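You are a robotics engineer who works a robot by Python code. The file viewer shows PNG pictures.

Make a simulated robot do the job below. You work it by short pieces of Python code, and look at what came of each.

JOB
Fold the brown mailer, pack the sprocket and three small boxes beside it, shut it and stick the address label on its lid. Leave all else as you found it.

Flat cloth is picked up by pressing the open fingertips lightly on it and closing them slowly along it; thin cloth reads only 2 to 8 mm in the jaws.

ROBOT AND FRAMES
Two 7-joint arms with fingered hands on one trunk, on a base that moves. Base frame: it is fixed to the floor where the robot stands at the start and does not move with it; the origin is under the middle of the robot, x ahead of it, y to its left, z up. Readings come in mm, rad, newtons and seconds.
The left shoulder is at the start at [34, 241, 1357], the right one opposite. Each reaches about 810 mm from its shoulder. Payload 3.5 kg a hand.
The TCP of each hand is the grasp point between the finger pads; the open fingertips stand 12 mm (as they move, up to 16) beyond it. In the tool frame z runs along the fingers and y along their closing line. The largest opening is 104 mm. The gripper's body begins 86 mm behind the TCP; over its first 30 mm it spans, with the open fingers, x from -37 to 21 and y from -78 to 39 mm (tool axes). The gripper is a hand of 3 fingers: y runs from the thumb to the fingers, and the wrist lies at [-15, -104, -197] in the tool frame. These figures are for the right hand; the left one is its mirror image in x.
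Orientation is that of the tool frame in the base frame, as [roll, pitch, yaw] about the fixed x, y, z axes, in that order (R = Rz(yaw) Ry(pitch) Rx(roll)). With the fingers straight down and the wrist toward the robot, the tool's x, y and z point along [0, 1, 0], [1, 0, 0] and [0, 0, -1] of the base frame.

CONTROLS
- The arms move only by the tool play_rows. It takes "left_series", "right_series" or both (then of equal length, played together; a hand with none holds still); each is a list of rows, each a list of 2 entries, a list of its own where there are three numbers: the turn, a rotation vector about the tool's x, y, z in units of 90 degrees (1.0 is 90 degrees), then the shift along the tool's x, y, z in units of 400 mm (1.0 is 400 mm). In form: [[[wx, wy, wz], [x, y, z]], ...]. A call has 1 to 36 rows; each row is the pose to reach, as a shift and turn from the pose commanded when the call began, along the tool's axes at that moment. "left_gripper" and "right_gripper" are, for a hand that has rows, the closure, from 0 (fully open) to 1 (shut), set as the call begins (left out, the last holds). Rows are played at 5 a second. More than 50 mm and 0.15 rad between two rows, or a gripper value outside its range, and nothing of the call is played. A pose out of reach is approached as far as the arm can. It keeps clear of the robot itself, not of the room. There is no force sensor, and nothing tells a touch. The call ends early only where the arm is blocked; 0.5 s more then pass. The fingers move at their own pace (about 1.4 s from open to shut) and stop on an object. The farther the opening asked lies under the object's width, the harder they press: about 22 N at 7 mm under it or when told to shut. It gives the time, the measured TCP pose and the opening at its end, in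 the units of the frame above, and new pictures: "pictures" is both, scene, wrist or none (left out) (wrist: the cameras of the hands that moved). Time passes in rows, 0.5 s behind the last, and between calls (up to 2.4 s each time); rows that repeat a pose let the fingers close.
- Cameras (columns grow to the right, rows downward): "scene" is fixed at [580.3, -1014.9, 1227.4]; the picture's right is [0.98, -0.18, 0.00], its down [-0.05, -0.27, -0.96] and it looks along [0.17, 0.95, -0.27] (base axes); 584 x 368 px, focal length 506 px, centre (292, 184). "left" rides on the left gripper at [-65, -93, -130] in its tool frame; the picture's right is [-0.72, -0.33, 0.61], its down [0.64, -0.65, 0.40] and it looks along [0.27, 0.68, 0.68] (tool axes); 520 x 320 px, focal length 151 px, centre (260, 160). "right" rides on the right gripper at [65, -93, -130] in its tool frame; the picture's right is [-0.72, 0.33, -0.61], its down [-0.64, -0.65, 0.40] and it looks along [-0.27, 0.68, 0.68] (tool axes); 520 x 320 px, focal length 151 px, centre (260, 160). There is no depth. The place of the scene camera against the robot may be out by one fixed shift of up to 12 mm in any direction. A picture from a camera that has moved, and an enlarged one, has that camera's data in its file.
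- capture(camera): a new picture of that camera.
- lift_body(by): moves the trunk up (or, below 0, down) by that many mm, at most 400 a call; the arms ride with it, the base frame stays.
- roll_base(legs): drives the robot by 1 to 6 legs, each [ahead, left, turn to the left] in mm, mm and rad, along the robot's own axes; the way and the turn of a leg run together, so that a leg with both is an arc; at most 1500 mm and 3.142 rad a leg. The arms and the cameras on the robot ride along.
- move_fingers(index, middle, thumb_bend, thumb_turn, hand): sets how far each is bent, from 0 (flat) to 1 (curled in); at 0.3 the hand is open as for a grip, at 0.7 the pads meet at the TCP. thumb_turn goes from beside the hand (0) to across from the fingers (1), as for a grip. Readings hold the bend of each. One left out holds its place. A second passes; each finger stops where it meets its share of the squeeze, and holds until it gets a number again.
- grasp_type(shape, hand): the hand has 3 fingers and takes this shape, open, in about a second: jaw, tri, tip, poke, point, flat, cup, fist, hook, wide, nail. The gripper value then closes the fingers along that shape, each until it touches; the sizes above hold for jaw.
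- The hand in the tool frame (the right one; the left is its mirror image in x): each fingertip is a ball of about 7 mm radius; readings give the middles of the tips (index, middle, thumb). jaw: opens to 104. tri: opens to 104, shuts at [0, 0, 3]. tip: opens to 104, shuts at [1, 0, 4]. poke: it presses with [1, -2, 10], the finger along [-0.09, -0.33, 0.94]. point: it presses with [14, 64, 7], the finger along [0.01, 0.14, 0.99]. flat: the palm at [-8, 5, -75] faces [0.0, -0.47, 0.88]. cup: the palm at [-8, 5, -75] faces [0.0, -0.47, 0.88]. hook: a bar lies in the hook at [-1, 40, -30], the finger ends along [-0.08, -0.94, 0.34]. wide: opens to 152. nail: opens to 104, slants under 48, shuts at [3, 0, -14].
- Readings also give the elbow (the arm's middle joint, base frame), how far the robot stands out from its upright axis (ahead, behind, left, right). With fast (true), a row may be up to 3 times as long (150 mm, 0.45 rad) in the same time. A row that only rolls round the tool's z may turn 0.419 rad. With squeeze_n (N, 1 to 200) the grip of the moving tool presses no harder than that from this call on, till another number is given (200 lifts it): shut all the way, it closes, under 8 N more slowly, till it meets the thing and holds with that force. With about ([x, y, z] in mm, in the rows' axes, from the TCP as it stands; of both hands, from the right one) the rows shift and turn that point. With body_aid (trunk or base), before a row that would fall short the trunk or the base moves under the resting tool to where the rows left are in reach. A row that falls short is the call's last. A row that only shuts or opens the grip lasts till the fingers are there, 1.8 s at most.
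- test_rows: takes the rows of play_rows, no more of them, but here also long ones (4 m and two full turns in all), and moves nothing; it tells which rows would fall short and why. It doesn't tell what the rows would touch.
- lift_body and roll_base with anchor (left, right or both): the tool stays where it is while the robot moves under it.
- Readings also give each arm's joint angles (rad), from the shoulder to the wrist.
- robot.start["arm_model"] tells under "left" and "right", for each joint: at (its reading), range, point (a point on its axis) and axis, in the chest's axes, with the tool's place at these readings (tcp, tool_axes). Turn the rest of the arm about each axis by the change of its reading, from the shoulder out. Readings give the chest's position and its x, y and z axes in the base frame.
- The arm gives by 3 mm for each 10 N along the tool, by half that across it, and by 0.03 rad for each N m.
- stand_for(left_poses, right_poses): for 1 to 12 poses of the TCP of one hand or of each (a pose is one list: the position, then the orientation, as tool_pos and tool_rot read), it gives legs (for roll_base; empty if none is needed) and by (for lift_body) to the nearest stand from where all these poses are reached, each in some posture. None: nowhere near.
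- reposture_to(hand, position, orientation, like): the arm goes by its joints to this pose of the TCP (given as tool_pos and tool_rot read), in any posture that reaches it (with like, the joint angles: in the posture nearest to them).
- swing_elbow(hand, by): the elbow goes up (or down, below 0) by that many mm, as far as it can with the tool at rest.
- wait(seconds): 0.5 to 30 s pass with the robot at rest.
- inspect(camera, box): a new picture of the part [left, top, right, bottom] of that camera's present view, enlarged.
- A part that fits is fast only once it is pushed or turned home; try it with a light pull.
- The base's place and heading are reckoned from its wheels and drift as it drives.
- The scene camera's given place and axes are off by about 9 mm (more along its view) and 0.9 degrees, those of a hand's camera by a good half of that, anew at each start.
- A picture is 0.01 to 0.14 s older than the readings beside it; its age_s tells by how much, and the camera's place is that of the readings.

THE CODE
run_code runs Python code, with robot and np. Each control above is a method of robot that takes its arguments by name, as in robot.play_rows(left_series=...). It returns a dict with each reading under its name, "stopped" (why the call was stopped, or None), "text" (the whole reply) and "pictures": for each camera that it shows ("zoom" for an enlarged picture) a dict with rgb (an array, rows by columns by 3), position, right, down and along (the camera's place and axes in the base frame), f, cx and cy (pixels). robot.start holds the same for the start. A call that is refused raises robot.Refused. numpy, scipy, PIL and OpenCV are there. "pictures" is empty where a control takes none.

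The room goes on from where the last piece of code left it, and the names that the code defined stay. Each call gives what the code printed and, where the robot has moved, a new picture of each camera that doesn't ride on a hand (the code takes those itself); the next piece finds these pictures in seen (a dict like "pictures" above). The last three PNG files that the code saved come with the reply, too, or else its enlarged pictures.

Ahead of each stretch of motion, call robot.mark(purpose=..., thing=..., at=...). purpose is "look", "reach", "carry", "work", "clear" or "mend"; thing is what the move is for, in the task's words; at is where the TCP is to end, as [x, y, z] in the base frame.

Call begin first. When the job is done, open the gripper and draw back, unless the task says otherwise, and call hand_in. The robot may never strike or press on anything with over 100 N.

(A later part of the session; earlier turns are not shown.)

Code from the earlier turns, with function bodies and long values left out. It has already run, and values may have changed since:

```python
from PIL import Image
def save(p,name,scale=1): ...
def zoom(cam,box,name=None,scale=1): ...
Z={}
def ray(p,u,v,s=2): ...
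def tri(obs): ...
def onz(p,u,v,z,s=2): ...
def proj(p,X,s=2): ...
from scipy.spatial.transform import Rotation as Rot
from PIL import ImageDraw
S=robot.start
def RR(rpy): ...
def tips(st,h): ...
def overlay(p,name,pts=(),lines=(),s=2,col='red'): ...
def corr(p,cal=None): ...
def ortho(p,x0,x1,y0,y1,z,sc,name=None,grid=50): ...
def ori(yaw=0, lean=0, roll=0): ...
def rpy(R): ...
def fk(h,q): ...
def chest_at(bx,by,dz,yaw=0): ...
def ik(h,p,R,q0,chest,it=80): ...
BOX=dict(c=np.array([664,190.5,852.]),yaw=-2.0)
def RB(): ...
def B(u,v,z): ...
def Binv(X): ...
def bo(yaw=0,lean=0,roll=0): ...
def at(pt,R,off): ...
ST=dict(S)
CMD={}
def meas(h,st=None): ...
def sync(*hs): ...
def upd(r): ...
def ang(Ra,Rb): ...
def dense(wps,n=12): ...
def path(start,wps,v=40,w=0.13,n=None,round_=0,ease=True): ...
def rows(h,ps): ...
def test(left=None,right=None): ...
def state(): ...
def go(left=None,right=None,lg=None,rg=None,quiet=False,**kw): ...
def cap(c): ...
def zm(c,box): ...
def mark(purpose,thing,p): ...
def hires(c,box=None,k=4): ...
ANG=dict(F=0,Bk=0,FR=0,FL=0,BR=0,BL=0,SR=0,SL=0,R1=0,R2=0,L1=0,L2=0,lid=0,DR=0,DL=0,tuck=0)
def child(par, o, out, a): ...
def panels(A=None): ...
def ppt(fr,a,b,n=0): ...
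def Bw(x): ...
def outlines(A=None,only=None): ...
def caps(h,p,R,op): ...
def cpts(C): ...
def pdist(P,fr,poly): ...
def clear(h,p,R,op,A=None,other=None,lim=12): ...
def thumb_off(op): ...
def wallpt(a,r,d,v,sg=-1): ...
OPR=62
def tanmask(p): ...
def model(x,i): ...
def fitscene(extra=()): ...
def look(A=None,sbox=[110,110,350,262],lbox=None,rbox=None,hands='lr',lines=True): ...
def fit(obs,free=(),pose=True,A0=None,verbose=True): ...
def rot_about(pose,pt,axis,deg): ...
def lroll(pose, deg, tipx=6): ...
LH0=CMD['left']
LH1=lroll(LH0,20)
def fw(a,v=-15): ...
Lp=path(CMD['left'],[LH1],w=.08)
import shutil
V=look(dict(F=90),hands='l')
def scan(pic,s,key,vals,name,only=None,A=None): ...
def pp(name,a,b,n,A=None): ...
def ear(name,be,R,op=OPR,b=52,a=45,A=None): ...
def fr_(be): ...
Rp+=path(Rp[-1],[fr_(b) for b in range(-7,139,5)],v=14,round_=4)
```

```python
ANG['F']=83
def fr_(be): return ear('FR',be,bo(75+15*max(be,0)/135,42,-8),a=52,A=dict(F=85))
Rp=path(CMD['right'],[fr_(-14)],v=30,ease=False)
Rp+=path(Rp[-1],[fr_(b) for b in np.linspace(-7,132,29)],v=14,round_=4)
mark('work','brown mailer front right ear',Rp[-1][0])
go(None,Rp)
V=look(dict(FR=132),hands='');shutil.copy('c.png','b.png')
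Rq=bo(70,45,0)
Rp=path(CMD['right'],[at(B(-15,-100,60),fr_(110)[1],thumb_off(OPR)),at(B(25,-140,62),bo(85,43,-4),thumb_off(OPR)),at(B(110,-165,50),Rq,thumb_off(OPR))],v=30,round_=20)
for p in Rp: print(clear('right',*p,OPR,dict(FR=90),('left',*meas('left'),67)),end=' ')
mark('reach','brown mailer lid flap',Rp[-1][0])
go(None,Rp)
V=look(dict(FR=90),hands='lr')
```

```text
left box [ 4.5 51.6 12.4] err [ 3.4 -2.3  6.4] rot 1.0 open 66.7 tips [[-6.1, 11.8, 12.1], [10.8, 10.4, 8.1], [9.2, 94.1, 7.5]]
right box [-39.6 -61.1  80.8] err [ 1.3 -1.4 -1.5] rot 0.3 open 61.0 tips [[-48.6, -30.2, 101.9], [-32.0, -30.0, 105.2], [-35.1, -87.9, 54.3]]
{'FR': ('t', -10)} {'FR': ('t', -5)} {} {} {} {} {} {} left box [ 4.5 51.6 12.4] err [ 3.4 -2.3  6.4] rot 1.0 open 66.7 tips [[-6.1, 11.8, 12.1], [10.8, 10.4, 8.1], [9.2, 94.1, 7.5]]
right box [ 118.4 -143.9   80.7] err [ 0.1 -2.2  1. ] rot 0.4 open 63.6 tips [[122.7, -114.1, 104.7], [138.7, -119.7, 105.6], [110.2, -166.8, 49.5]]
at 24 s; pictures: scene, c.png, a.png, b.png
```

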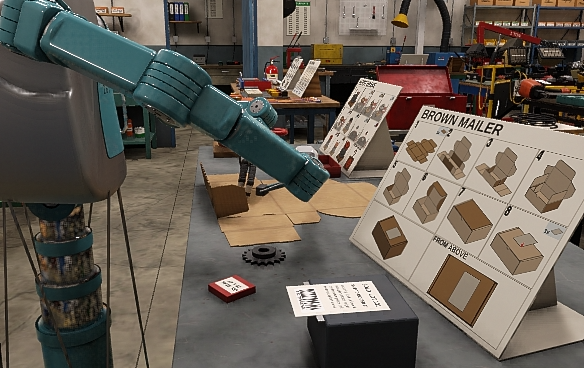

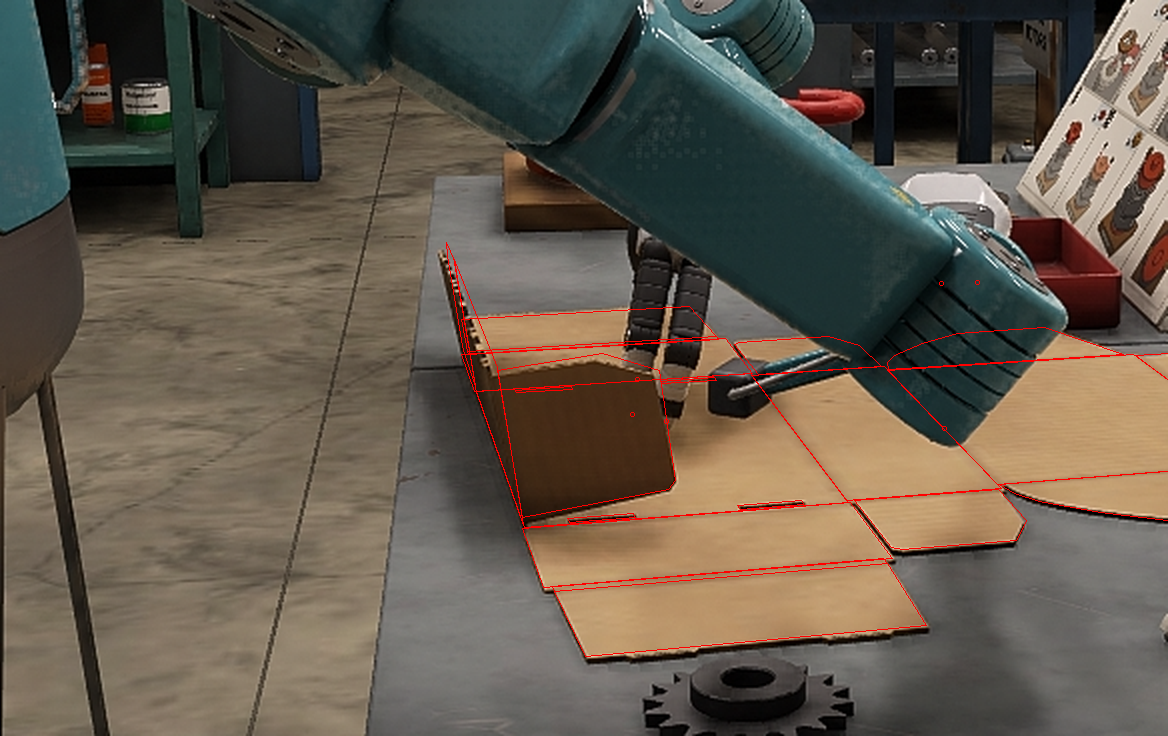

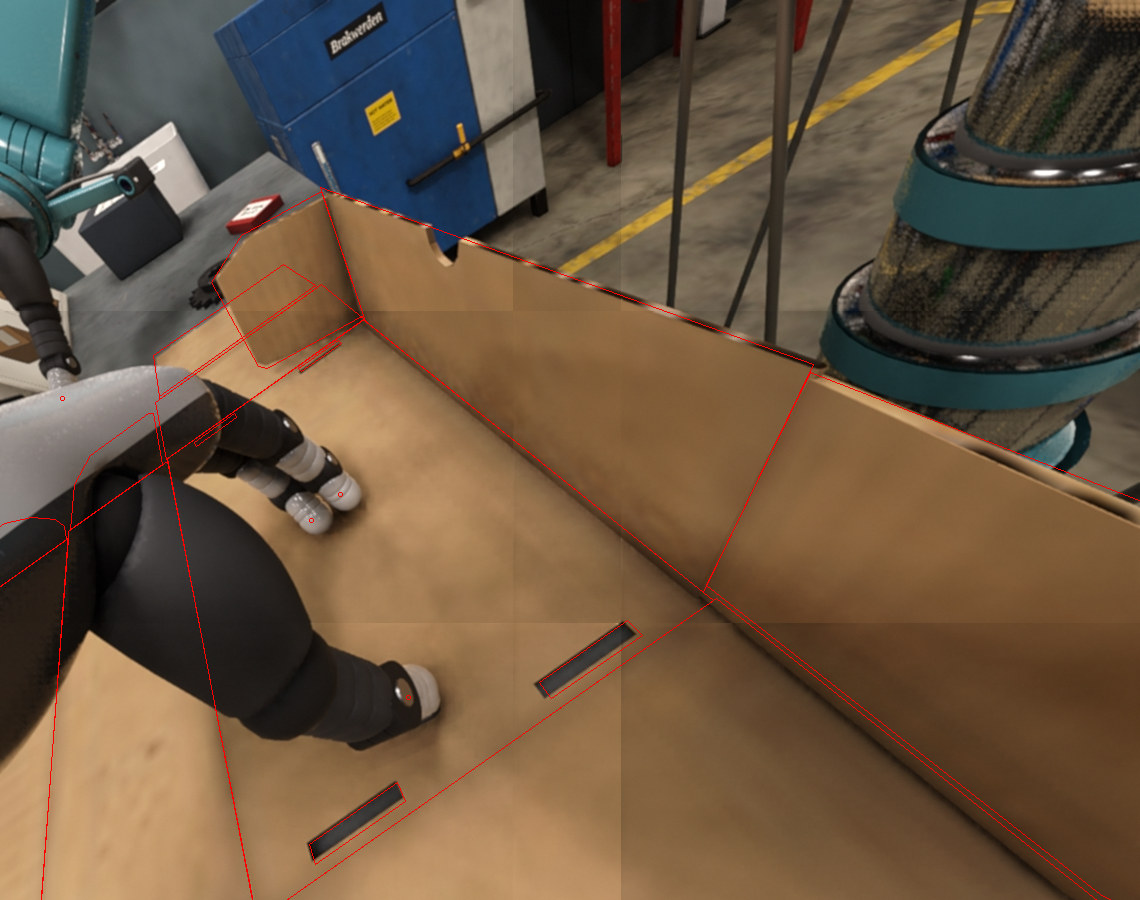

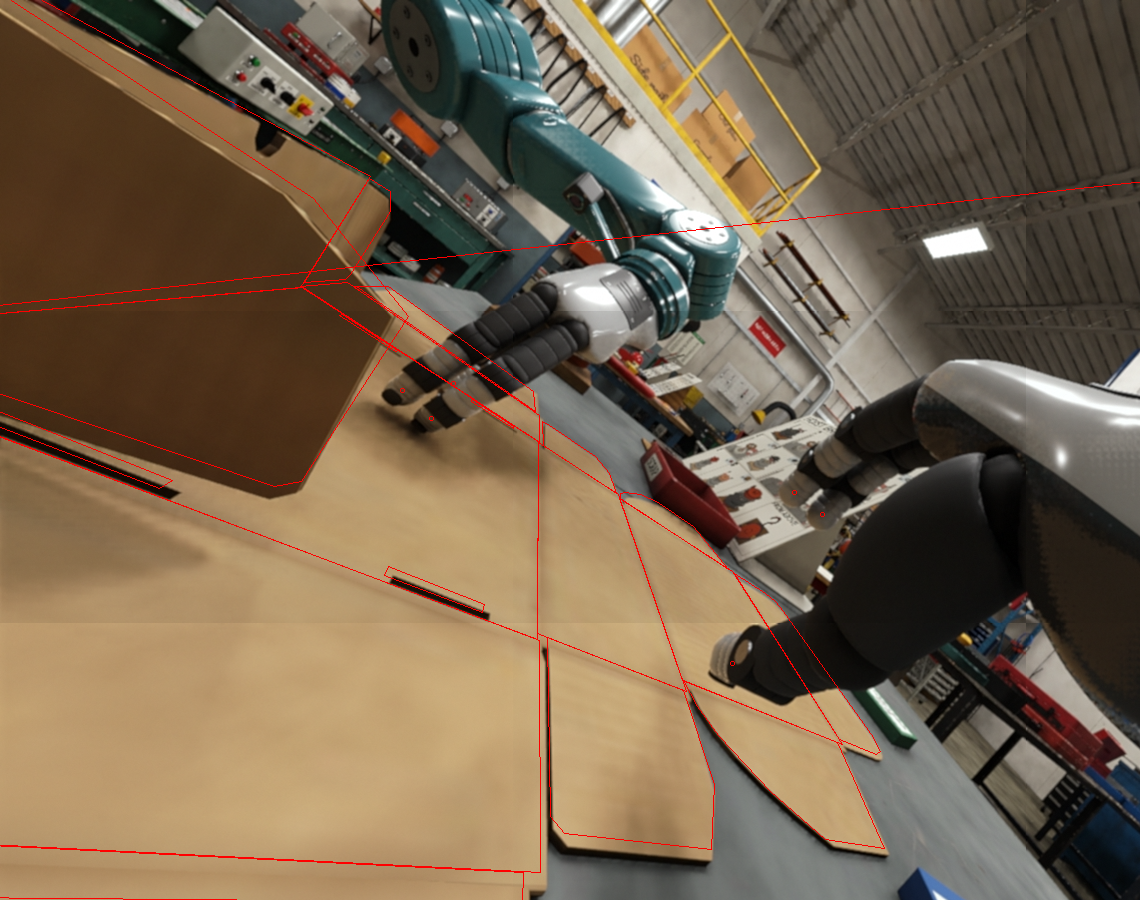

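```python
ANG['FR']=90
def intool(pic,s,uv,h,st,x):
    p,R=meas(h,st);o,d=ray(corr(pic),*uv,s);o=R.T@(o-p);d=R.T@d;return o+d*(x-o[0])/d[0]
print('open IP',intool(Z['r2'],2,(417,465),'right',S,10))
z=hires('right',[215,175,320,250],6);save(z,'a.png',2)
print(ST['right_bend'],ST['right_fingertips'],ST['right_joint angles'],ST['chest position'])
print('now IP',intool(V['r'],1,(742,652),'right',ST,10))
z2=zm('left',[135,80,190,140]);save(z2,'b.png',2)
```

```text
open IP [ 10.  -53.5 -19.7]
[0.46, 0.46, 0.45, 0.99] [[6.2, 37.8, 4.1], [-10.7, 38.6, 3.6], [-0.1, -39.3, 4.6]] [1.311, 0.691, -1.922, 1.049, 0.375, 0.944, 0.88] [289.1, 197.9, 1259.0]
now IP [ 10.  -44.8 -18.3]
at 24 s; pictures: a.png, b.png
```

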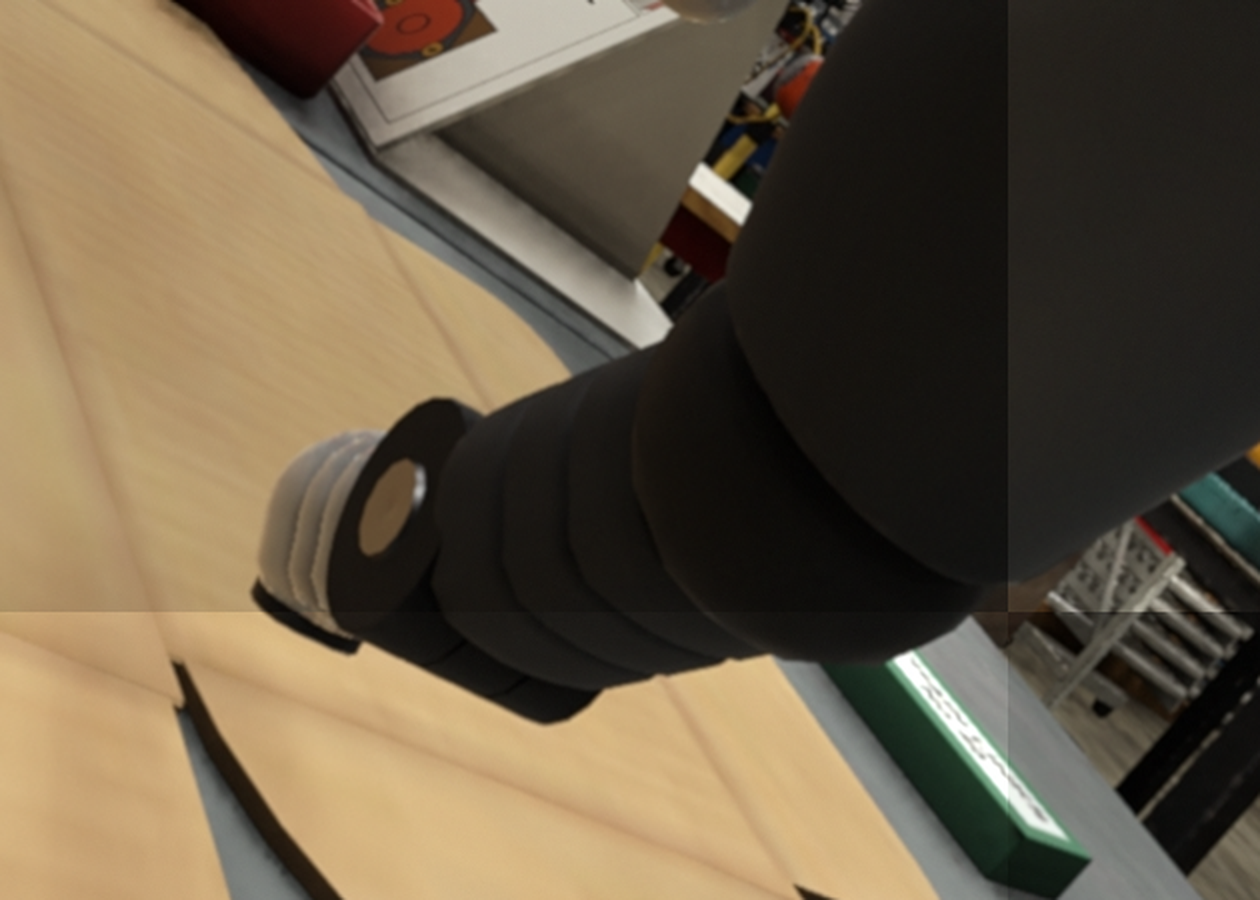

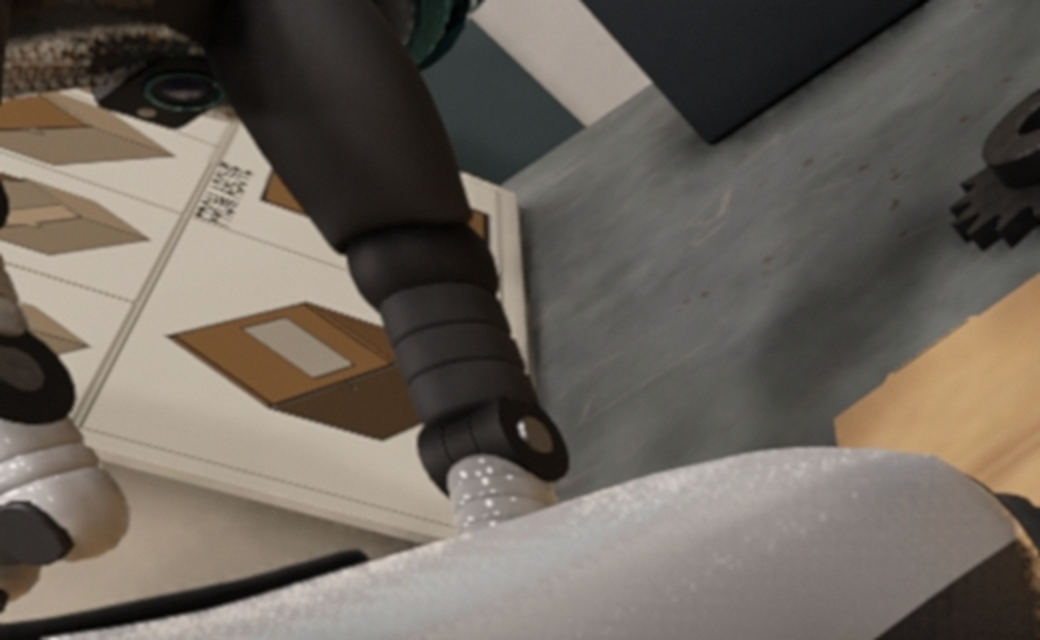

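```python
def thumb_chain(b):
    T={0.3:[(-38,-95),(-48,-53),(-54,-19.5),(-59,2.3)],0.45:[(-38,-95),(-47,-53),(-45,-18),(-39.3,4.3)],0.55:[(-38,-95),(-44,-52),(-38,-15),(-27,4.5)],0.7:[(-38,-95),(-40,-51),(-26,-11),(-8,3)]}
    ks=sorted(T);A=np.array([T[k] for k in ks],float);return np.array([[np.interp(b,ks,A[:,i,j]) for j in(0,1)] for i in range(4)])
def finger_chain(b):
    T={0:[(28,-81),(69,-49),(92,-30),(106,-19)],0.3:[(28,-81),(62,-41),(65,-11),(59,4)],0.46:[(28,-81),(54,-36),(49,-7),(38,4)],0.7:[(28,-81),(41,-30),(22,-5),(7,4)]}
    ks=sorted(T);A=np.array([T[k] for k in ks],float);return np.array([[np.interp(b,ks,A[:,i,j]) for j in(0,1)] for i in range(4)])
def caps(h,p,R,op):
    bf,bt=op if isinstance(op,tuple) else (0.7-0.4*op/104,)*2
    sx=1 if h=='right' else -1;C=[];f=finger_chain(bf)
    for xs in([14,10,7,6],[-14,-13,-12,-11]):
        q=np.c_[np.array(xs)*sx,f]
        for i,r_ in enumerate([10,9,7.3]): C.append(('f',q[i],q[i+1],r_))
    q=np.c_[np.array([3,2,1,0])*sx,thumb_chain(bt)]
    for i,r_ in enumerate([16,10,7.5]): C.append(('t%d'%i,q[i],q[i+1],r_))
    W=np.array([-15*sx,-104,-197.])
    for x in(-12,12): C.append(('palm',np.array([x*sx,20,-88.]),np.array([x*sx-8*sx,-40,-130.]),18))
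    C.append(('wrist',np.array([-10*sx,-55,-145.]),W,40))
    C.append(('cam',np.array([68*sx,-100,-137.]),np.array([30*sx,-80,-160.]),17))
    return [(n,p+R@a,p+R@b,r_) for n,a,b,r_ in C]
def chest(): return np.array(ST['chest position'],float),np.array(ST['chest axes']).T
def yz(y,z):
    y=np.array(y,float);y/=np.linalg.norm(y);z=np.array(z,float);z-=y*(z@y);z/=np.linalg.norm(z);return RB()@np.stack([np.cross(y,z),y,z],1)
TO=np.array([0,-27,4.5]);HB=(0.03,0.55)
def bw(al,a,v,d,R): return at(wallpt(al,a,d,v,1),R,TO)
def keys():
    return [(0,at(B(176,-153,7),bo(50,36),TO)),(15,bw(15,108,-140,10,bo(48,40,5))),(30,bw(30,108,-135,16,yz((.62,.42,.66),(.4,.7,-.6)))),
    (45,bw(45,108,-135,20,yz((.68,.25,.69),(.33,.85,-.6)))),(60,bw(60,105,-135,20,yz((.72,.2,.66),(.2,.9,-.5)))),(75,bw(75,98,-115,20,yz((.8,.25,.55),(.1,.85,-.55)))),
    (95,bw(95,88,-92,20,yz((.85,.35,.4),(-.05,.8,-.6)))),(115,bw(115,85,-88,16,yz((.85,.35,.4),(-.05,.8,-.6)))),(130,bw(130,85,-88,13,yz((.85,.35,.4),(-.05,.8,-.6))))]
B0=dict(BOX)
for c,yw in[(B0['c'],B0['yaw']),(np.array([640,192,854.4]),0)]:
    BOX.update(c=c,yaw=yw);q=ST['right_joint angles'];print(c)
    for al,(p,R) in keys():
        q,e,a,P=ik('right',p,R,q,chest());print(al,round(e),round(a),q.round(1),'wrist',P[5].round(),'elbow',P[3].round(),clear('right',p,R,HB,dict(Bk=al),lim=15))
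BOX.update(B0)
```

```text
[680.8 197.1 854.4]
0 0 0 [ 1.   0.6 -1.3  1.  -0.3  0.5  1.3] wrist [773. -99. 979.] elbow [ 531. -177. 1096.] {'BR': ('t1', 10), 'DR': ('t2', 1), 'table': ('t2', 2)}
15 0 0 [ 0.9  0.5 -1.1  0.9 -0.4  0.5  1.4] wrist [777. -94. 976.] elbow [ 528. -164. 1083.] {'BR': ('t1', 10), 'DR': ('t2', -5), 'table': ('t2', 14)}
30 0 0 [ 1.   0.5 -1.2  0.9 -0.3  0.6  1.5] wrist [ 781. -104.  981.] elbow [ 530. -167. 1088.] {'BR': ('t1', 14), 'DR': ('t1', -6)}
45 0 0 [ 0.9  0.6 -1.1  0.9 -0.1  0.7  1.5] wrist [ 770. -117.  970.] elbow [ 521. -176. 1083.] {'lid': ('f', 5), 'DR': ('t1', -4), 'tuck': ('f', 6)}
60 0 0 [ 0.9  0.6 -1.2  0.9  0.   0.8  1.6] wrist [ 765. -129.  971.] elbow [ 518. -187. 1088.] {'DR': ('f', -8)}
75 0 0 [ 1.   0.7 -1.4  1.2  0.1  0.6  1.7] wrist [ 750. -110. 1000.] elbow [ 516. -214. 1112.] {'BR': ('t1', 15), 'lid': ('t2', 11), 'DR': ('t1', -10)}
95 0 0 [ 1.2  0.7 -1.6  1.3  0.   0.5  1.9] wrist [ 742.  -87. 1023.] elbow [ 528. -222. 1144.] {'Bk': ('t1', 11), 'BR': ('t1', 13), 'lid': ('t1', 0), 'DR': ('t0', -9)}
115 0 0 [ 1.1  0.8 -1.6  1.5  0.1  0.4  1.8] wrist [ 708.  -85. 1017.] elbow [ 510. -240. 1141.] {'Bk': ('t2', 8), 'BR': ('t1', 13), 'lid': ('t1', -2), 'DR': ('t0', -3)}
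130 0 0 [ 1.1  0.9 -1.6  1.6  0.1  0.4  1.8] wrist [ 685.  -87. 1007.] elbow [ 495. -250. 1133.] {'Bk': ('t2', 5), 'BR': ('t1', 14), 'lid': ('t1', -2), 'DR': ('t1', -2)}
[640.  192.  854.4]
0 0 0 [ 1.   0.8 -1.4  1.3  0.1  0.3  0.9] wrist [ 711. -110.  979.] elbow [ 497. -232. 1110.] {'BR': ('t1', 10), 'DR': ('t2', 1), 'table': ('t2', 2)}
15 0 0 [ 0.8  0.7 -1.2  1.3 -0.1  0.3  1.2] wrist [ 715. -105.  976.] elbow [ 487. -222. 1087.] {'BR': ('t1', 10), 'DR': ('t2', -5), 'table': ('t2', 14)}
30 0 0 [ 0.8  0.7 -1.2  1.3 -0.1  0.4  1.3] wrist [ 719. -115.  981.] elbow [ 485. -225. 1088.] {'BR': ('t1', 14), 'DR': ('t1', -6)}
45 0 0 [ 0.7  0.8 -1.1  1.3  0.1  0.5  1.3] wrist [ 707. -127.  970.] elbow [ 470. -229. 1078.] {'lid': ('f', 5), 'DR': ('t1', -4), 'tuck': ('f', 6)}
60 0 0 [ 0.8  0.8 -1.1  1.3  0.2  0.6  1.4] wrist [ 702. -139.  971.] elbow [ 467. -239. 1086.] {'DR': ('f', -8)}
75 0 0 [ 0.9  0.9 -1.3  1.5  0.2  0.4  1.5] wrist [ 688. -119. 1000.] elbow [ 470. -255. 1111.] {'BR': ('t1', 15), 'lid': ('t2', 11), 'DR': ('t1', -10)}
95 0 0 [ 1.1  0.9 -1.6  1.6  0.2  0.3  1.7] wrist [ 681.  -96. 1023.] elbow [ 490. -260. 1144.] {'Bk': ('t1', 11), 'BR': ('t1', 13), 'lid': ('t1', 0), 'DR': ('t0', -9)}
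115 0 0 [ 1.   1.  -1.5  1.8  0.2  0.2  1.6] wrist [ 648.  -92. 1017.] elbow [ 469. -272. 1137.] {'Bk': ('t2', 8), 'BR': ('t1', 13), 'lid': ('t1', -2), 'DR': ('t0', -3)}
130 0 0 [ 0.9  1.  -1.4  1.8  0.3  0.2  1.5] wrist [ 624.  -92. 1007.] elbow [ 453. -277. 1128.] {'Bk': ('t2', 5), 'BR': ('t1', 14), 'lid': ('t1', -2), 'DR': ('t1', -2)}
at 24 s; pictures: none, as the robot has not moved
```

```python
def carry_pose(pose,b0,b1):
    Q=Rot.from_euler('z',b1['yaw']-b0['yaw'],degrees=True).as_matrix();return b1['c']+Q@(pose[0]-b0['c']),Q@pose[1]
B1=dict(c=np.array([641,192,854.4]),yaw=-1.0)
light=(CMD['left'][0]+[0,0,3.5],CMD['left'][1]);dragged=carry_pose(light,BOX,B1)
mark('mend','brown mailer, away from the scrap bin',dragged[0])
go(path(CMD['left'],[light],n=1)+path(light,[dragged],v=12))
BOX.update(B1)
V=look(hands='l')
```

```text
left box [-31.1  48.   13.2] err [ 3.1 -3.2  3.7] rot 1.4 open 67.8 tips [[-44.5, 9.1, 13.2], [-28.6, 5.7, 7.6], [-25.2, 90.1, 8.9]]
right box [ 118.6 -143.7   80.6] err [ 0.2 -2.   0.9] rot 0.4 open 63.6 tips [[122.8, -113.9, 104.6], [138.8, -119.5, 105.5], [110.3, -166.6, 49.4]]
at 25 s; pictures: scene, c.png, a.png
```

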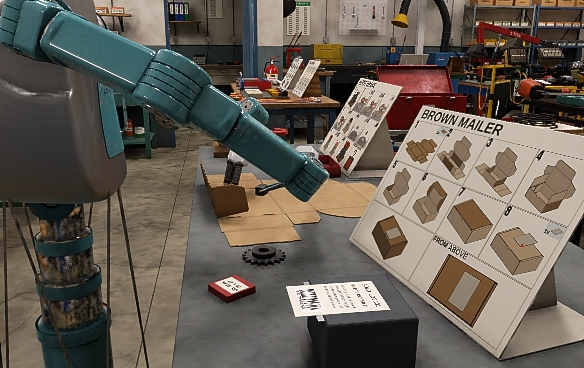

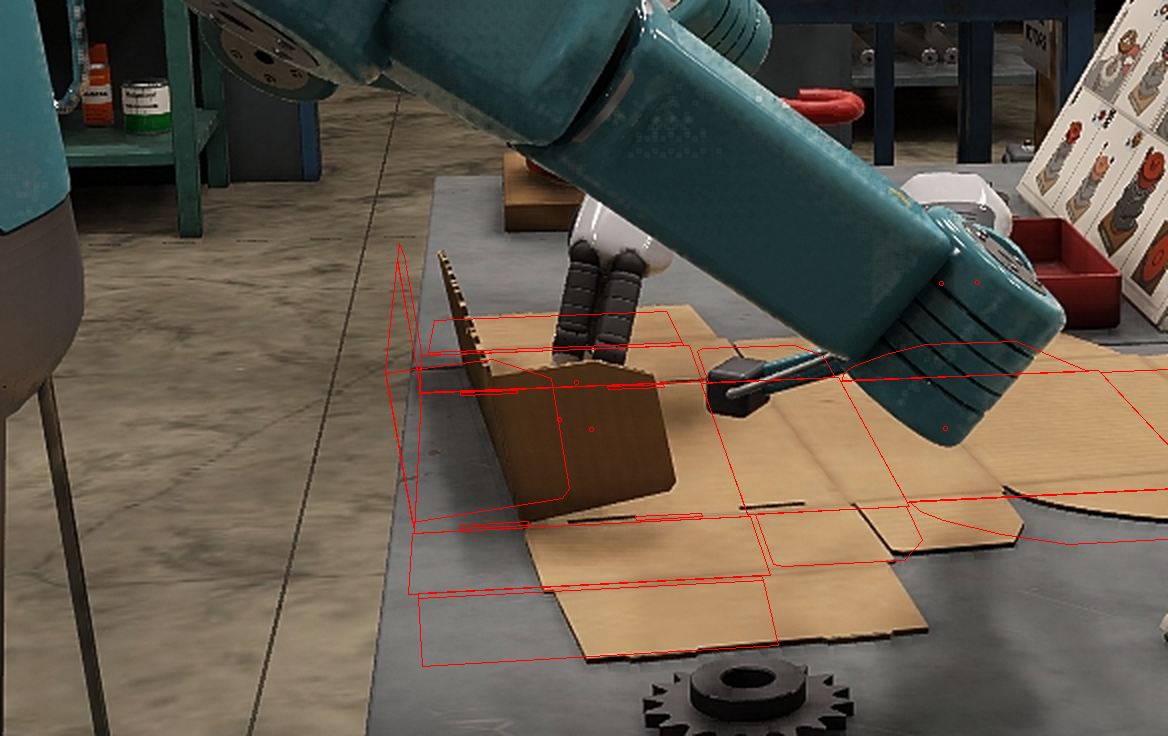

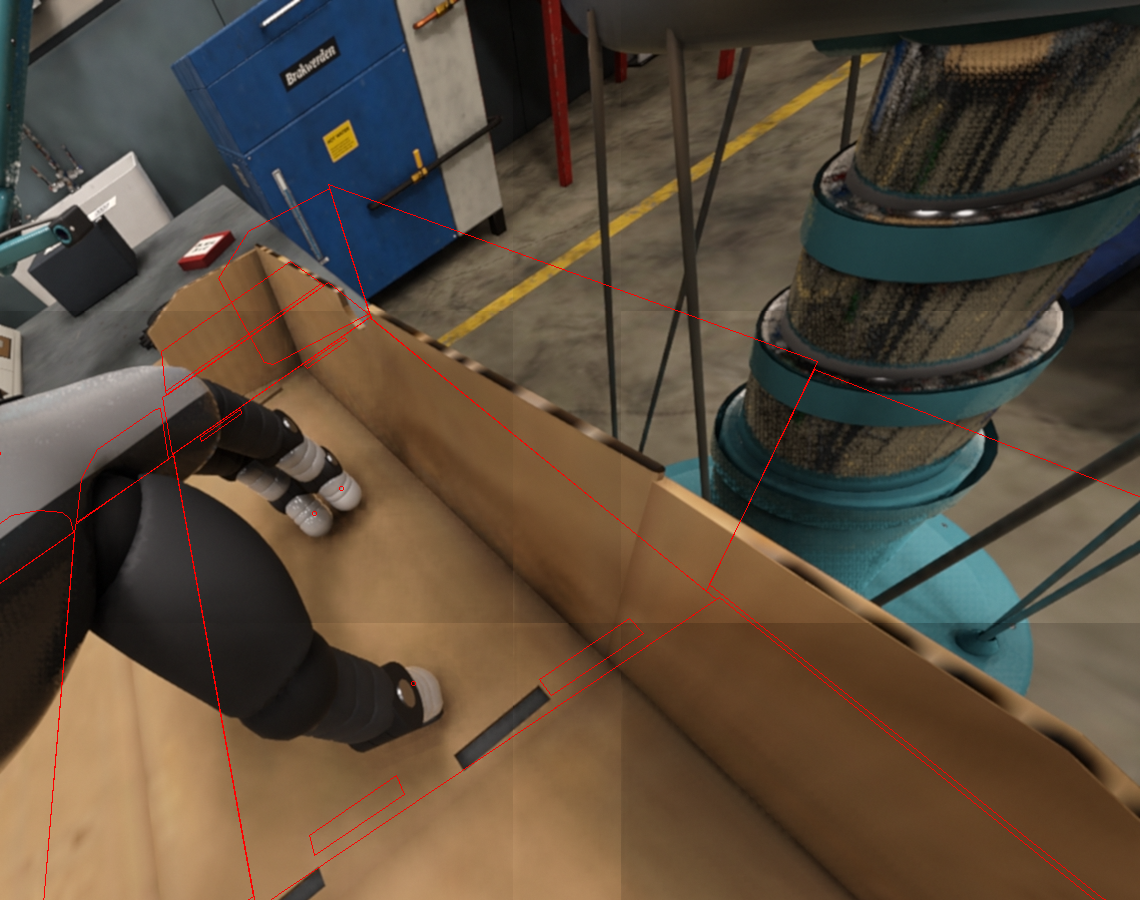

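```python
BOX.update(B0)
Rh=bo(-90,2,28);LH=(B(-25,120,0)+[0,0,7+ (Rh@[-6,57,3.1])[2]*-1],Rh);print(Binv(LH[0]),Binv(LH[0]+np.array([[-6,57,3.1],[10.8,58.7,4.4],[.7,-59,1.7]])@Rh.T))
for al in[110,125,135,140]: print(al,clear('left',*LH,104,dict(Bk=al),lim=25))
mid=(B(-28,75,30),bo(-90,1,0))
Lp=path(CMD['left'],[(CMD['left'][0]+[0,0,16],CMD['left'][1]),mid,(LH[0]+[0,0,16],Rh)],v=20,w=.12,round_=10)
Lp+=path(Lp[-1],[(LH[0]+[0,0,-6],Rh)],v=8)
print([clear('left',*p,90,lim=8) for p in Lp]);test(Lp)
```

```text
[-25.  120.   10.8] [[-29.8  62.9   7. ]
 [-14.4  61.2  13.8]
 [-22.6 178.9   7.8]]
110 {'base': ('f', -1), 'F': ('palm', -7), 'FL': ('palm', -3), 'SL': ('t2', -1), 'L1': ('t2', 11), 'L2': ('t2', 17), 'table': ('f', 2)}
125 {'base': ('f', -1), 'F': ('palm', -7), 'FL': ('palm', -3), 'DL': ('wrist', 12), 'SL': ('t2', -1), 'L1': ('t2', 11), 'L2': ('t2', 17), 'table': ('f', 2)}
135 {'base': ('f', -1), 'F': ('palm', -7), 'FL': ('palm', -3), 'lid': ('palm', 7), 'DL': ('wrist', -17), 'SL': ('t2', -1), 'L1': ('t2', 11), 'L2': ('t2', 17), 'table': ('f', 2)}
140 {'base': ('f', -1), 'F': ('palm', -7), 'FL': ('palm', -3), 'lid': ('palm', -7), 'DL': ('wrist', -21), 'SL': ('t2', -1), 'L1': ('t2', 11), 'L2': ('t2', 17), 'table': ('f', 2)}
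[{'base': ('f', 6)}, {}, {}, {}, {}, {}, {}, {}, {'F': ('palm', 6)}, {'F': ('palm', 3), 'FL': ('palm', 7)}, {'base': ('f', 4), 'F': ('palm', -3), 'FL': ('palm', 1), 'SL': ('t2', 4), 'table': ('f', 7)}, {'base': ('f', -4), 'F': ('palm', -8), 'FL': ('palm', -5), 'SL': ('t2', -3), 'table': ('f', -1)}, {'base': ('f', -7), 'F': ('palm', -9), 'FL': ('palm', -7), 'SL': ('t2', -7), 'table': ('f', -4)}]
every row is in reach
left fingertips at the last pose, as now bent (base frame): [[647.0, 273.0, 853.0], [662.0, 274.0, 861.0], [647.0, 358.0, 854.0]]
at 25 s; pictures: scene
```

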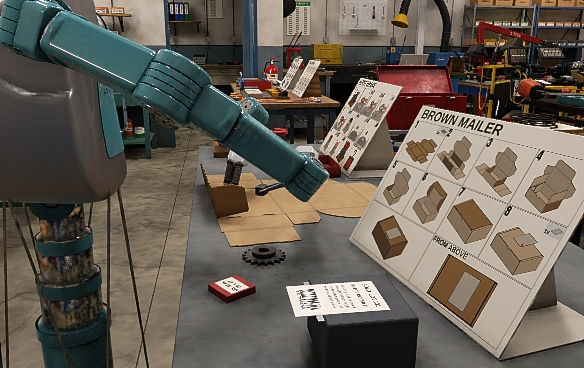

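```python
best=[]
for u in[-35,-25,-15,-5]:
  for v in[120,135,150]:
    for roll in[15,20,25,30,35]:
      for yw in[-90,-80]:
        Rh=bo(yw,2,roll);p=B(u,v,11)
        c=clear('left',p,Rh,104,dict(Bk=133),lim=60)
        m=min(c.get(k,(0,60))[1]+(0 if k in('F','FL') else 3) for k in('F','FL','lid','DL','Bk','BL','tuck'))
        best.append((m,u,v,roll,yw))
best.sort(reverse=True);print(best[:12]);print([b for b in best if b[2]==135][:4])
```

```text
[(2, -5, 150, 35, -80), (2, -5, 150, 35, -90), (1, -15, 150, 30, -80), (1, -25, 150, 25, -80), (0, -15, 150, 30, -90), (-1, -35, 150, 20, -80), (-2, -25, 150, 25, -90), (-3, -5, 135, 35, -80), (-3, -35, 150, 20, -90), (-5, -5, 120, 35, -80), (-5, -15, 150, 35, -80), (-5, -15, 135, 30, -80)]
[(-3, -5, 135, 35, -80), (-5, -15, 135, 30, -80), (-5, -25, 135, 25, -80), (-6, -5, 135, 35, -90)]
at 25 s; pictures: none, as the robot has not moved
```

```python
Rh=bo(-87,2,27);LH=(B(-13,130,10.8),Rh);print(clear('left',*LH,104,dict(Bk=130),lim=20))
mid=(B(-24,85,30),bo(-90,1,2))
Lp=path(CMD['left'],[(CMD['left'][0]+[0,0,16],CMD['left'][1]),mid,(LH[0]+[0,0,16],Rh)],v=20,w=.12,round_=10)
Lp+=path(Lp[-1],[(LH[0]+[0,0,-6],Rh)],v=9)
mark('reach','brown mailer',LH[0])
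go(Lp,lg=0)
pre=at(B(166,-165,22),bo(52,36),TO)
mark('reach','brown mailer lid flap',pre[0])
r=upd(robot.move_fingers(index=0.03,middle=0.03,thumb_bend=0.55,hand='right'));print(ST['right_bend'],ST['right_fingertips'])
go(None,path(CMD['right'],[pre],v=20))
V=look(hands='r');z=hires('right',[215,160,320,250],6);overlay(corr(z),'a.png',list(tips(ST,'right')),outlines(only=['DR','BR']),s=2)
```

```text
{'base': ('f', -1), 'F': ('palm', 7), 'FL': ('palm', 7), 'lid': ('palm', 12), 'DL': ('wrist', -13), 'SL': ('t2', -1), 'L1': ('t2', 3), 'L2': ('t2', 8), 'table': ('f', 2)}
left box [-12.4 129.3   6.6] err [ 0.6 -0.6  1.8] rot 0.3 open 97.9 tips [[-13.6, 71.9, 3.9], [1.7, 70.3, 9.7], [-12.8, 190.0, 4.4]]
right box [ 118.2 -143.9   80.6] err [-0.1 -2.2  0.9] rot 0.4 open 63.6 tips [[122.5, -114.1, 104.6], [138.4, -119.7, 105.6], [110.0, -166.8, 49.4]]
[0.11, 0.13, 0.58, 0.99] [[9.9, 85.4, -13.7], [-10.1, 89.3, -8.1], [1.8, -27.5, 3.7]]
left box [-11.1 128.8   8.1] err [ 1.9 -1.1  3.3] rot 0.6 open 95.1 tips [[-12.9, 69.4, 4.1], [2.9, 69.7, 10.5], [-12.6, 187.9, 6.1]]
right box [ 177.6 -151.8   40.7] err [-0.1 -2.  -0.8] rot 0.2 open 129.0 tips [[207.5, -95.8, 113.1], [232.3, -99.8, 113.4], [155.4, -180.3, 9.2]]
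at 37 s; pictures: scene, c.png, b.png, a.png
```

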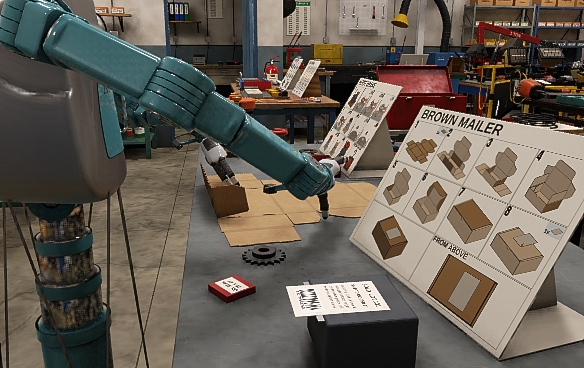

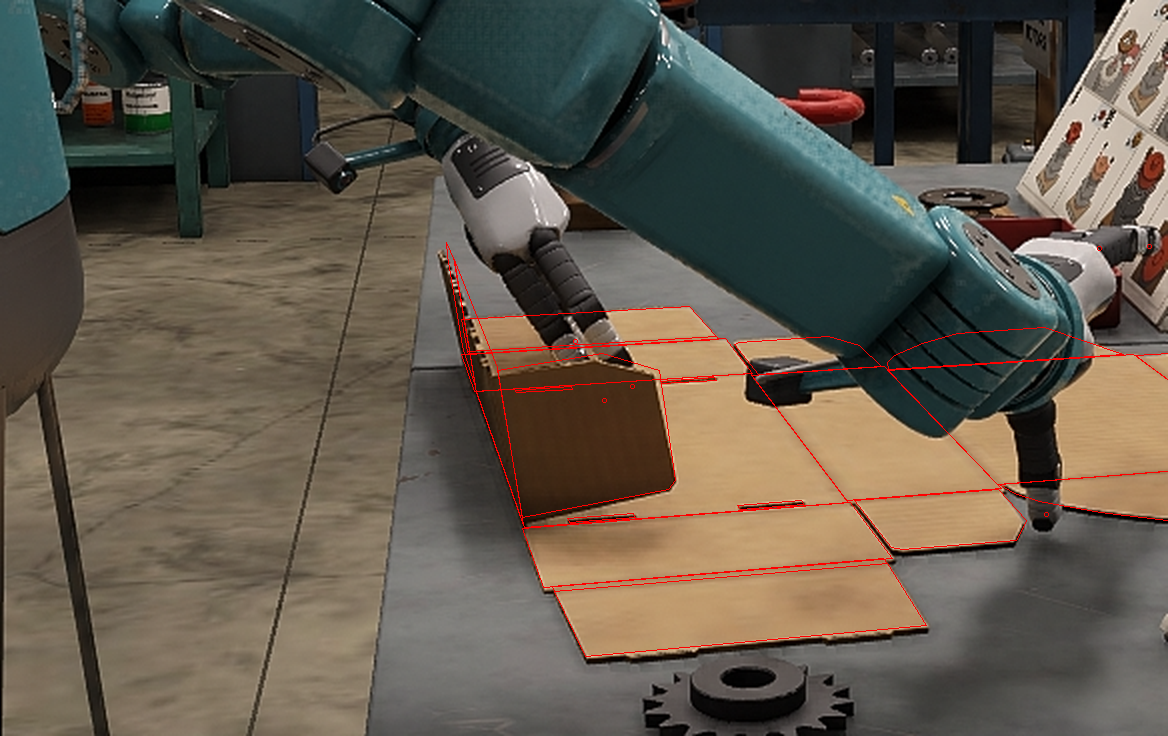

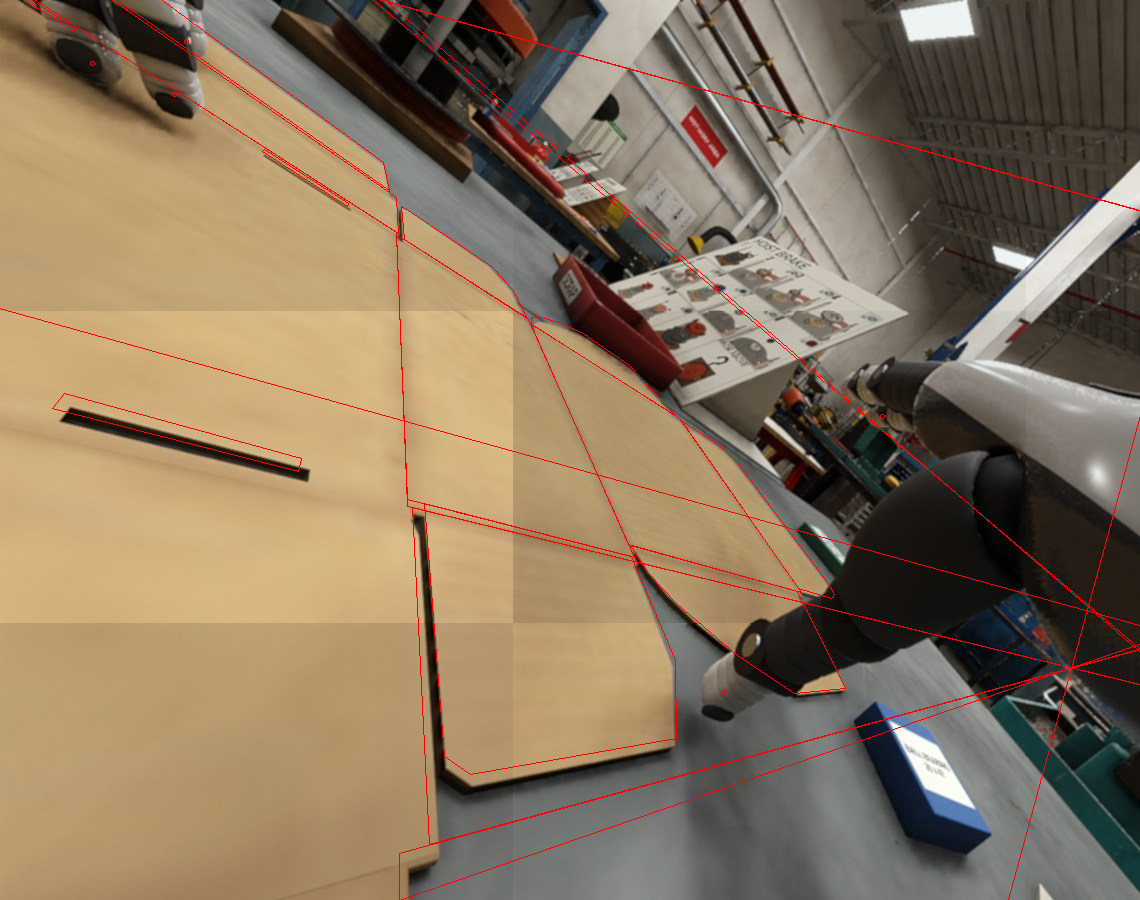

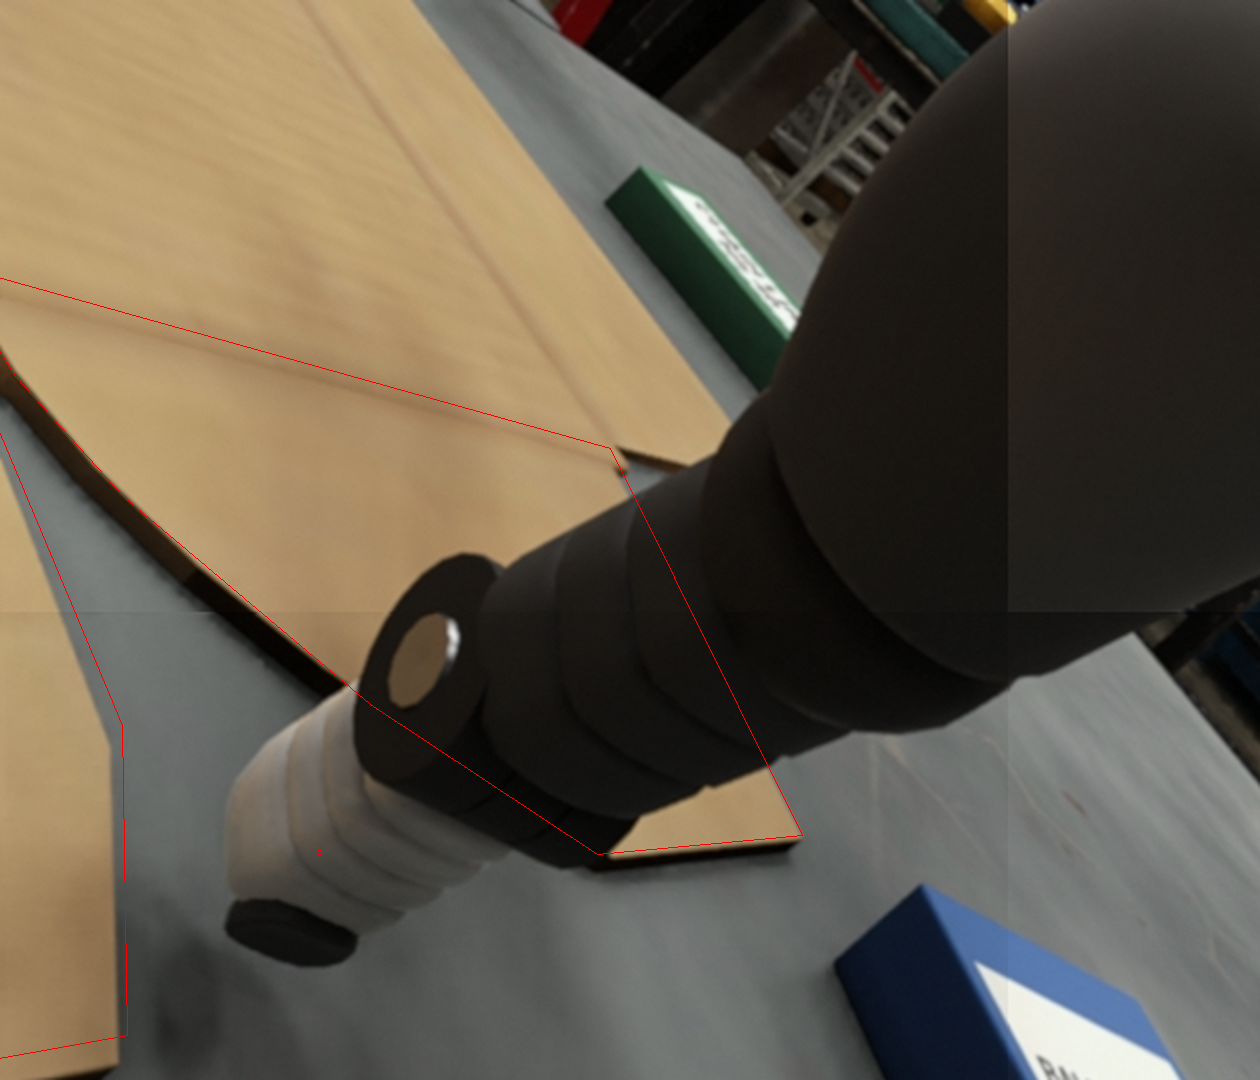

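```python
print(ST['right_bend'],ST['right_fingertips'],ST['left_bend'],ST['left_fingertips'],ST['right_joint angles'])
H6=hires('left',None,3)
def overlay(p,name,pts=(),lines=(),s=2,col='red'):
    im=Image.fromarray(np.asarray(p['rgb']).astype(np.uint8))
    if s!=1: im=im.resize((int(im.width*s),int(im.height*s)),Image.LANCZOS)
    d=ImageDraw.Draw(im);front=lambda X:(np.asarray(X)-p['position'])@p['along']>15
    for X in pts:
        if front(X): u,v=proj(p,X,s); d.ellipse([u-2,v-2,u+2,v+2],outline=col)
    for L in lines:
        for a,b in zip(L[:-1],L[1:]):
            Q=np.linspace(a,b,12);Q=Q[front(Q)]
            if len(Q)>1: d.line([tuple(x) for x in proj(p,Q[[0,-1]],s)],fill=col)
    im.save(name)
overlay(corr(H6),'a.png',list(tips(ST,'left'))+list(tips(ST,'right')),outlines(),s=1)
```

```text
[0.03, 0.02, 0.32, 1.0] [[11.1, 93.2, -21.5], [-10.8, 103.2, -14.6], [-0.1, -47.8, 4.1]] [0.29, 0.3, 0.36, 0.99] [[-6.0, 59.1, 2.9], [11.0, 59.6, 4.4], [0.3, -59.2, 1.0]] [1.276, 0.627, -1.868, 1.03, 0.456, 0.55, 0.874]
at 43 s; pictures: a.png
```

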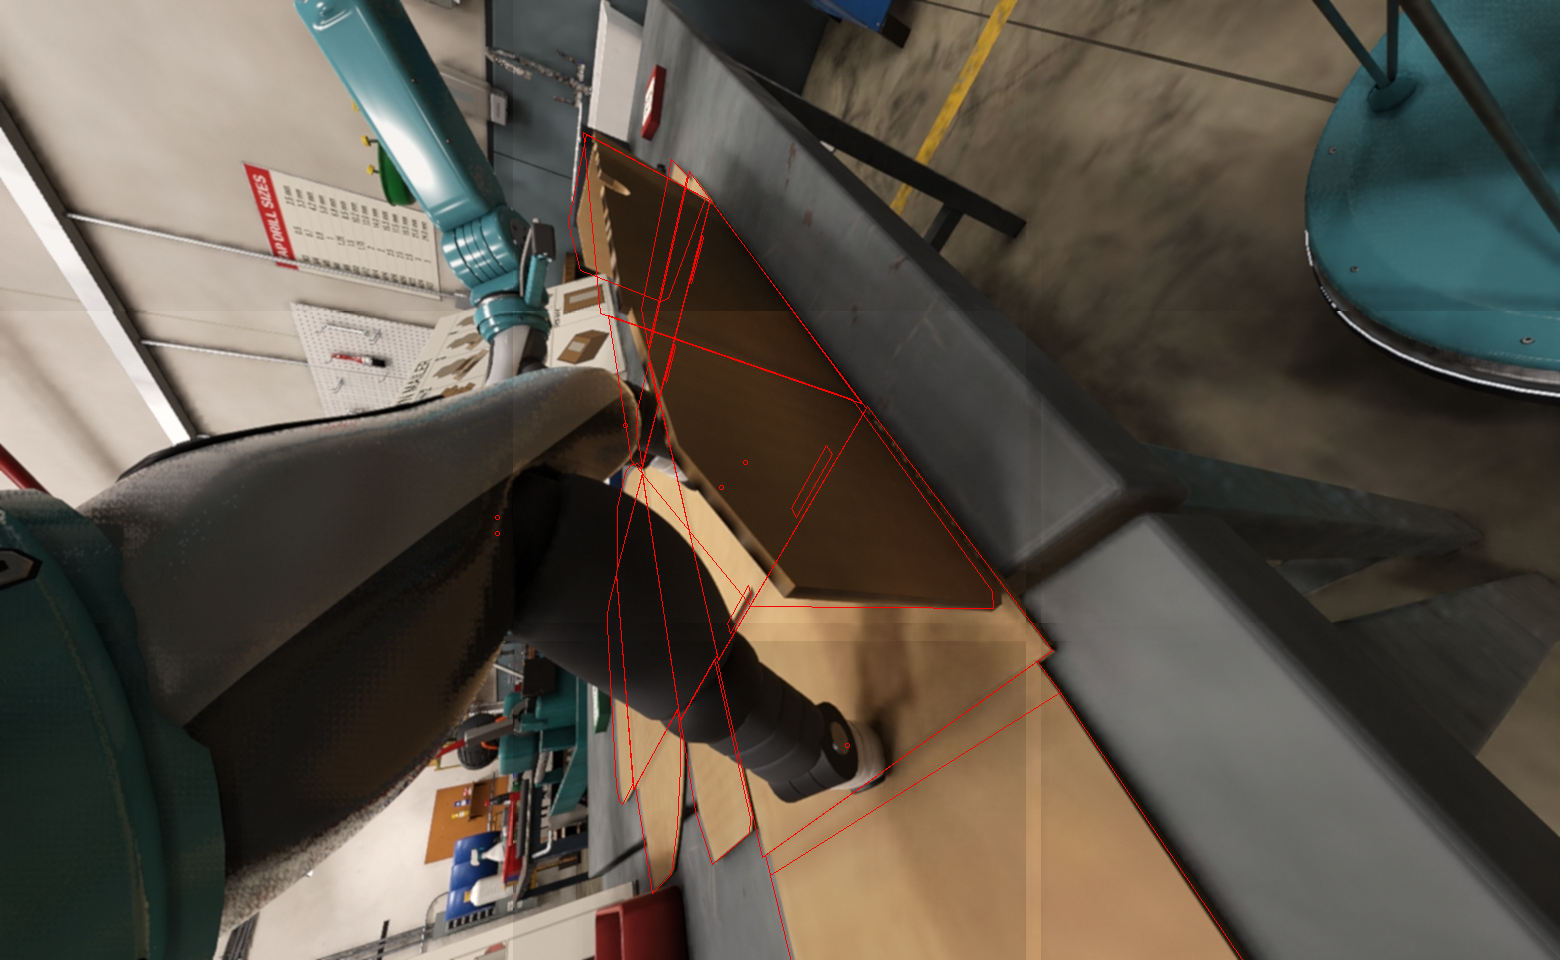

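```python
r=robot.capture(camera='right');print(r['text'])
z=hires('right',[215,160,320,250],6);overlay(corr(z),'a.png',list(tips(ST,'right')),[],s=1)
print('IP',intool(z,2,(424,660),'right',ST,10))
```

```text
taken
IP [ 10.  -41.3 -19. ]
at 47 s; pictures: a.png
```

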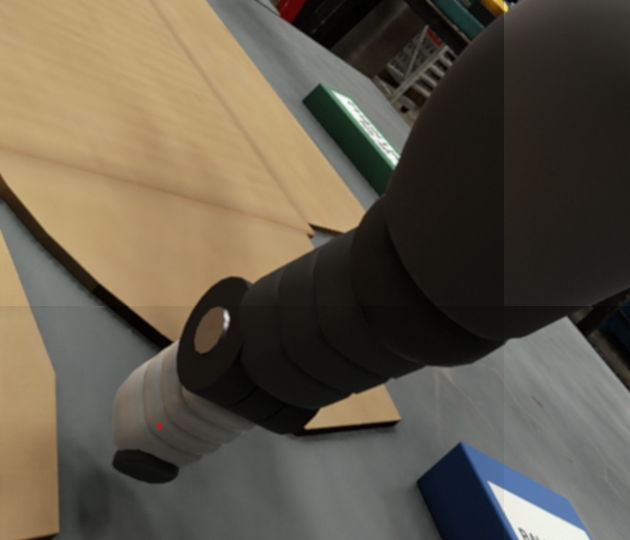

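```python
r=upd(robot.move_fingers(thumb_bend=0.55,hand='right'));print(r['text']);state()
z=hires('right',[215,160,320,250],6);overlay(corr(z),'a.png',list(tips(ST,'right')),outlines(only=['DR','BR']),s=1)
```

```text
clock: 49.9
left_tool_pos: [659.5, 326.6, 862.2]
left_tool_rot: [3.121, -0.476, 0.121]
left_opening: 93.9
left_shape: jaw
left_bend: [0.28, 0.3, 0.38, 0.98]
left_fingertips: [[-5.3, 60.5, 2.4], [11.0, 59.6, 4.4], [0.6, -59.4, 0.6]]
left_joint angles: [0.344, 0.749, -0.777, 2.087, 0.735, -0.883, -0.733]
left_elbow: [383.0, 631.9, 1033.3]
right_tool_pos: [868.4, 57.8, 895.4]
right_tool_rot: [2.508, 0.001, 2.545]
right_opening: 126.8
right_shape: fingers
right_bend: [0.03, 0.02, 0.32, 1.0]
right_fingertips: [[11.1, 93.2, -21.5], [-10.8, 103.2, -14.6], [-1.2, -46.1, 4.6]]
right_joint angles: [1.276, 0.628, -1.868, 1.03, 0.456, 0.55, 0.873]
right_elbow: [552.6, -193.6, 1148.8]
trunk travel left (down, up): [-352.0, 402.0]
robot x, y, heading: [256.9, 199.0, 0.011]
stands out: [672.0, 240.0, 505.0, 464.0]
chest position: [289.0, 198.1, 1259.0]
chest axes: [[0.996, 0.0125, -0.0887], [-0.0125, 0.9999, -0.0001], [0.0887, 0.0012, 0.9961]]
left box [-12.2 130.6   7.8] err [0.7 0.7 3. ] rot 0.8 open 93.9 tips [[-13.3, 70.0, 4.3], [2.1, 71.6, 10.0], [-13.9, 190.0, 6.5]]
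right box [ 177.5 -152.    41. ] err [-0.2 -2.2 -0.5] rot 0.3 open 126.8 tips [[207.3, -96.1, 113.5], [232.0, -100.0, 113.9], [157.2, -179.8, 10.0]]
at 51 s; pictures: scene, a.png
```

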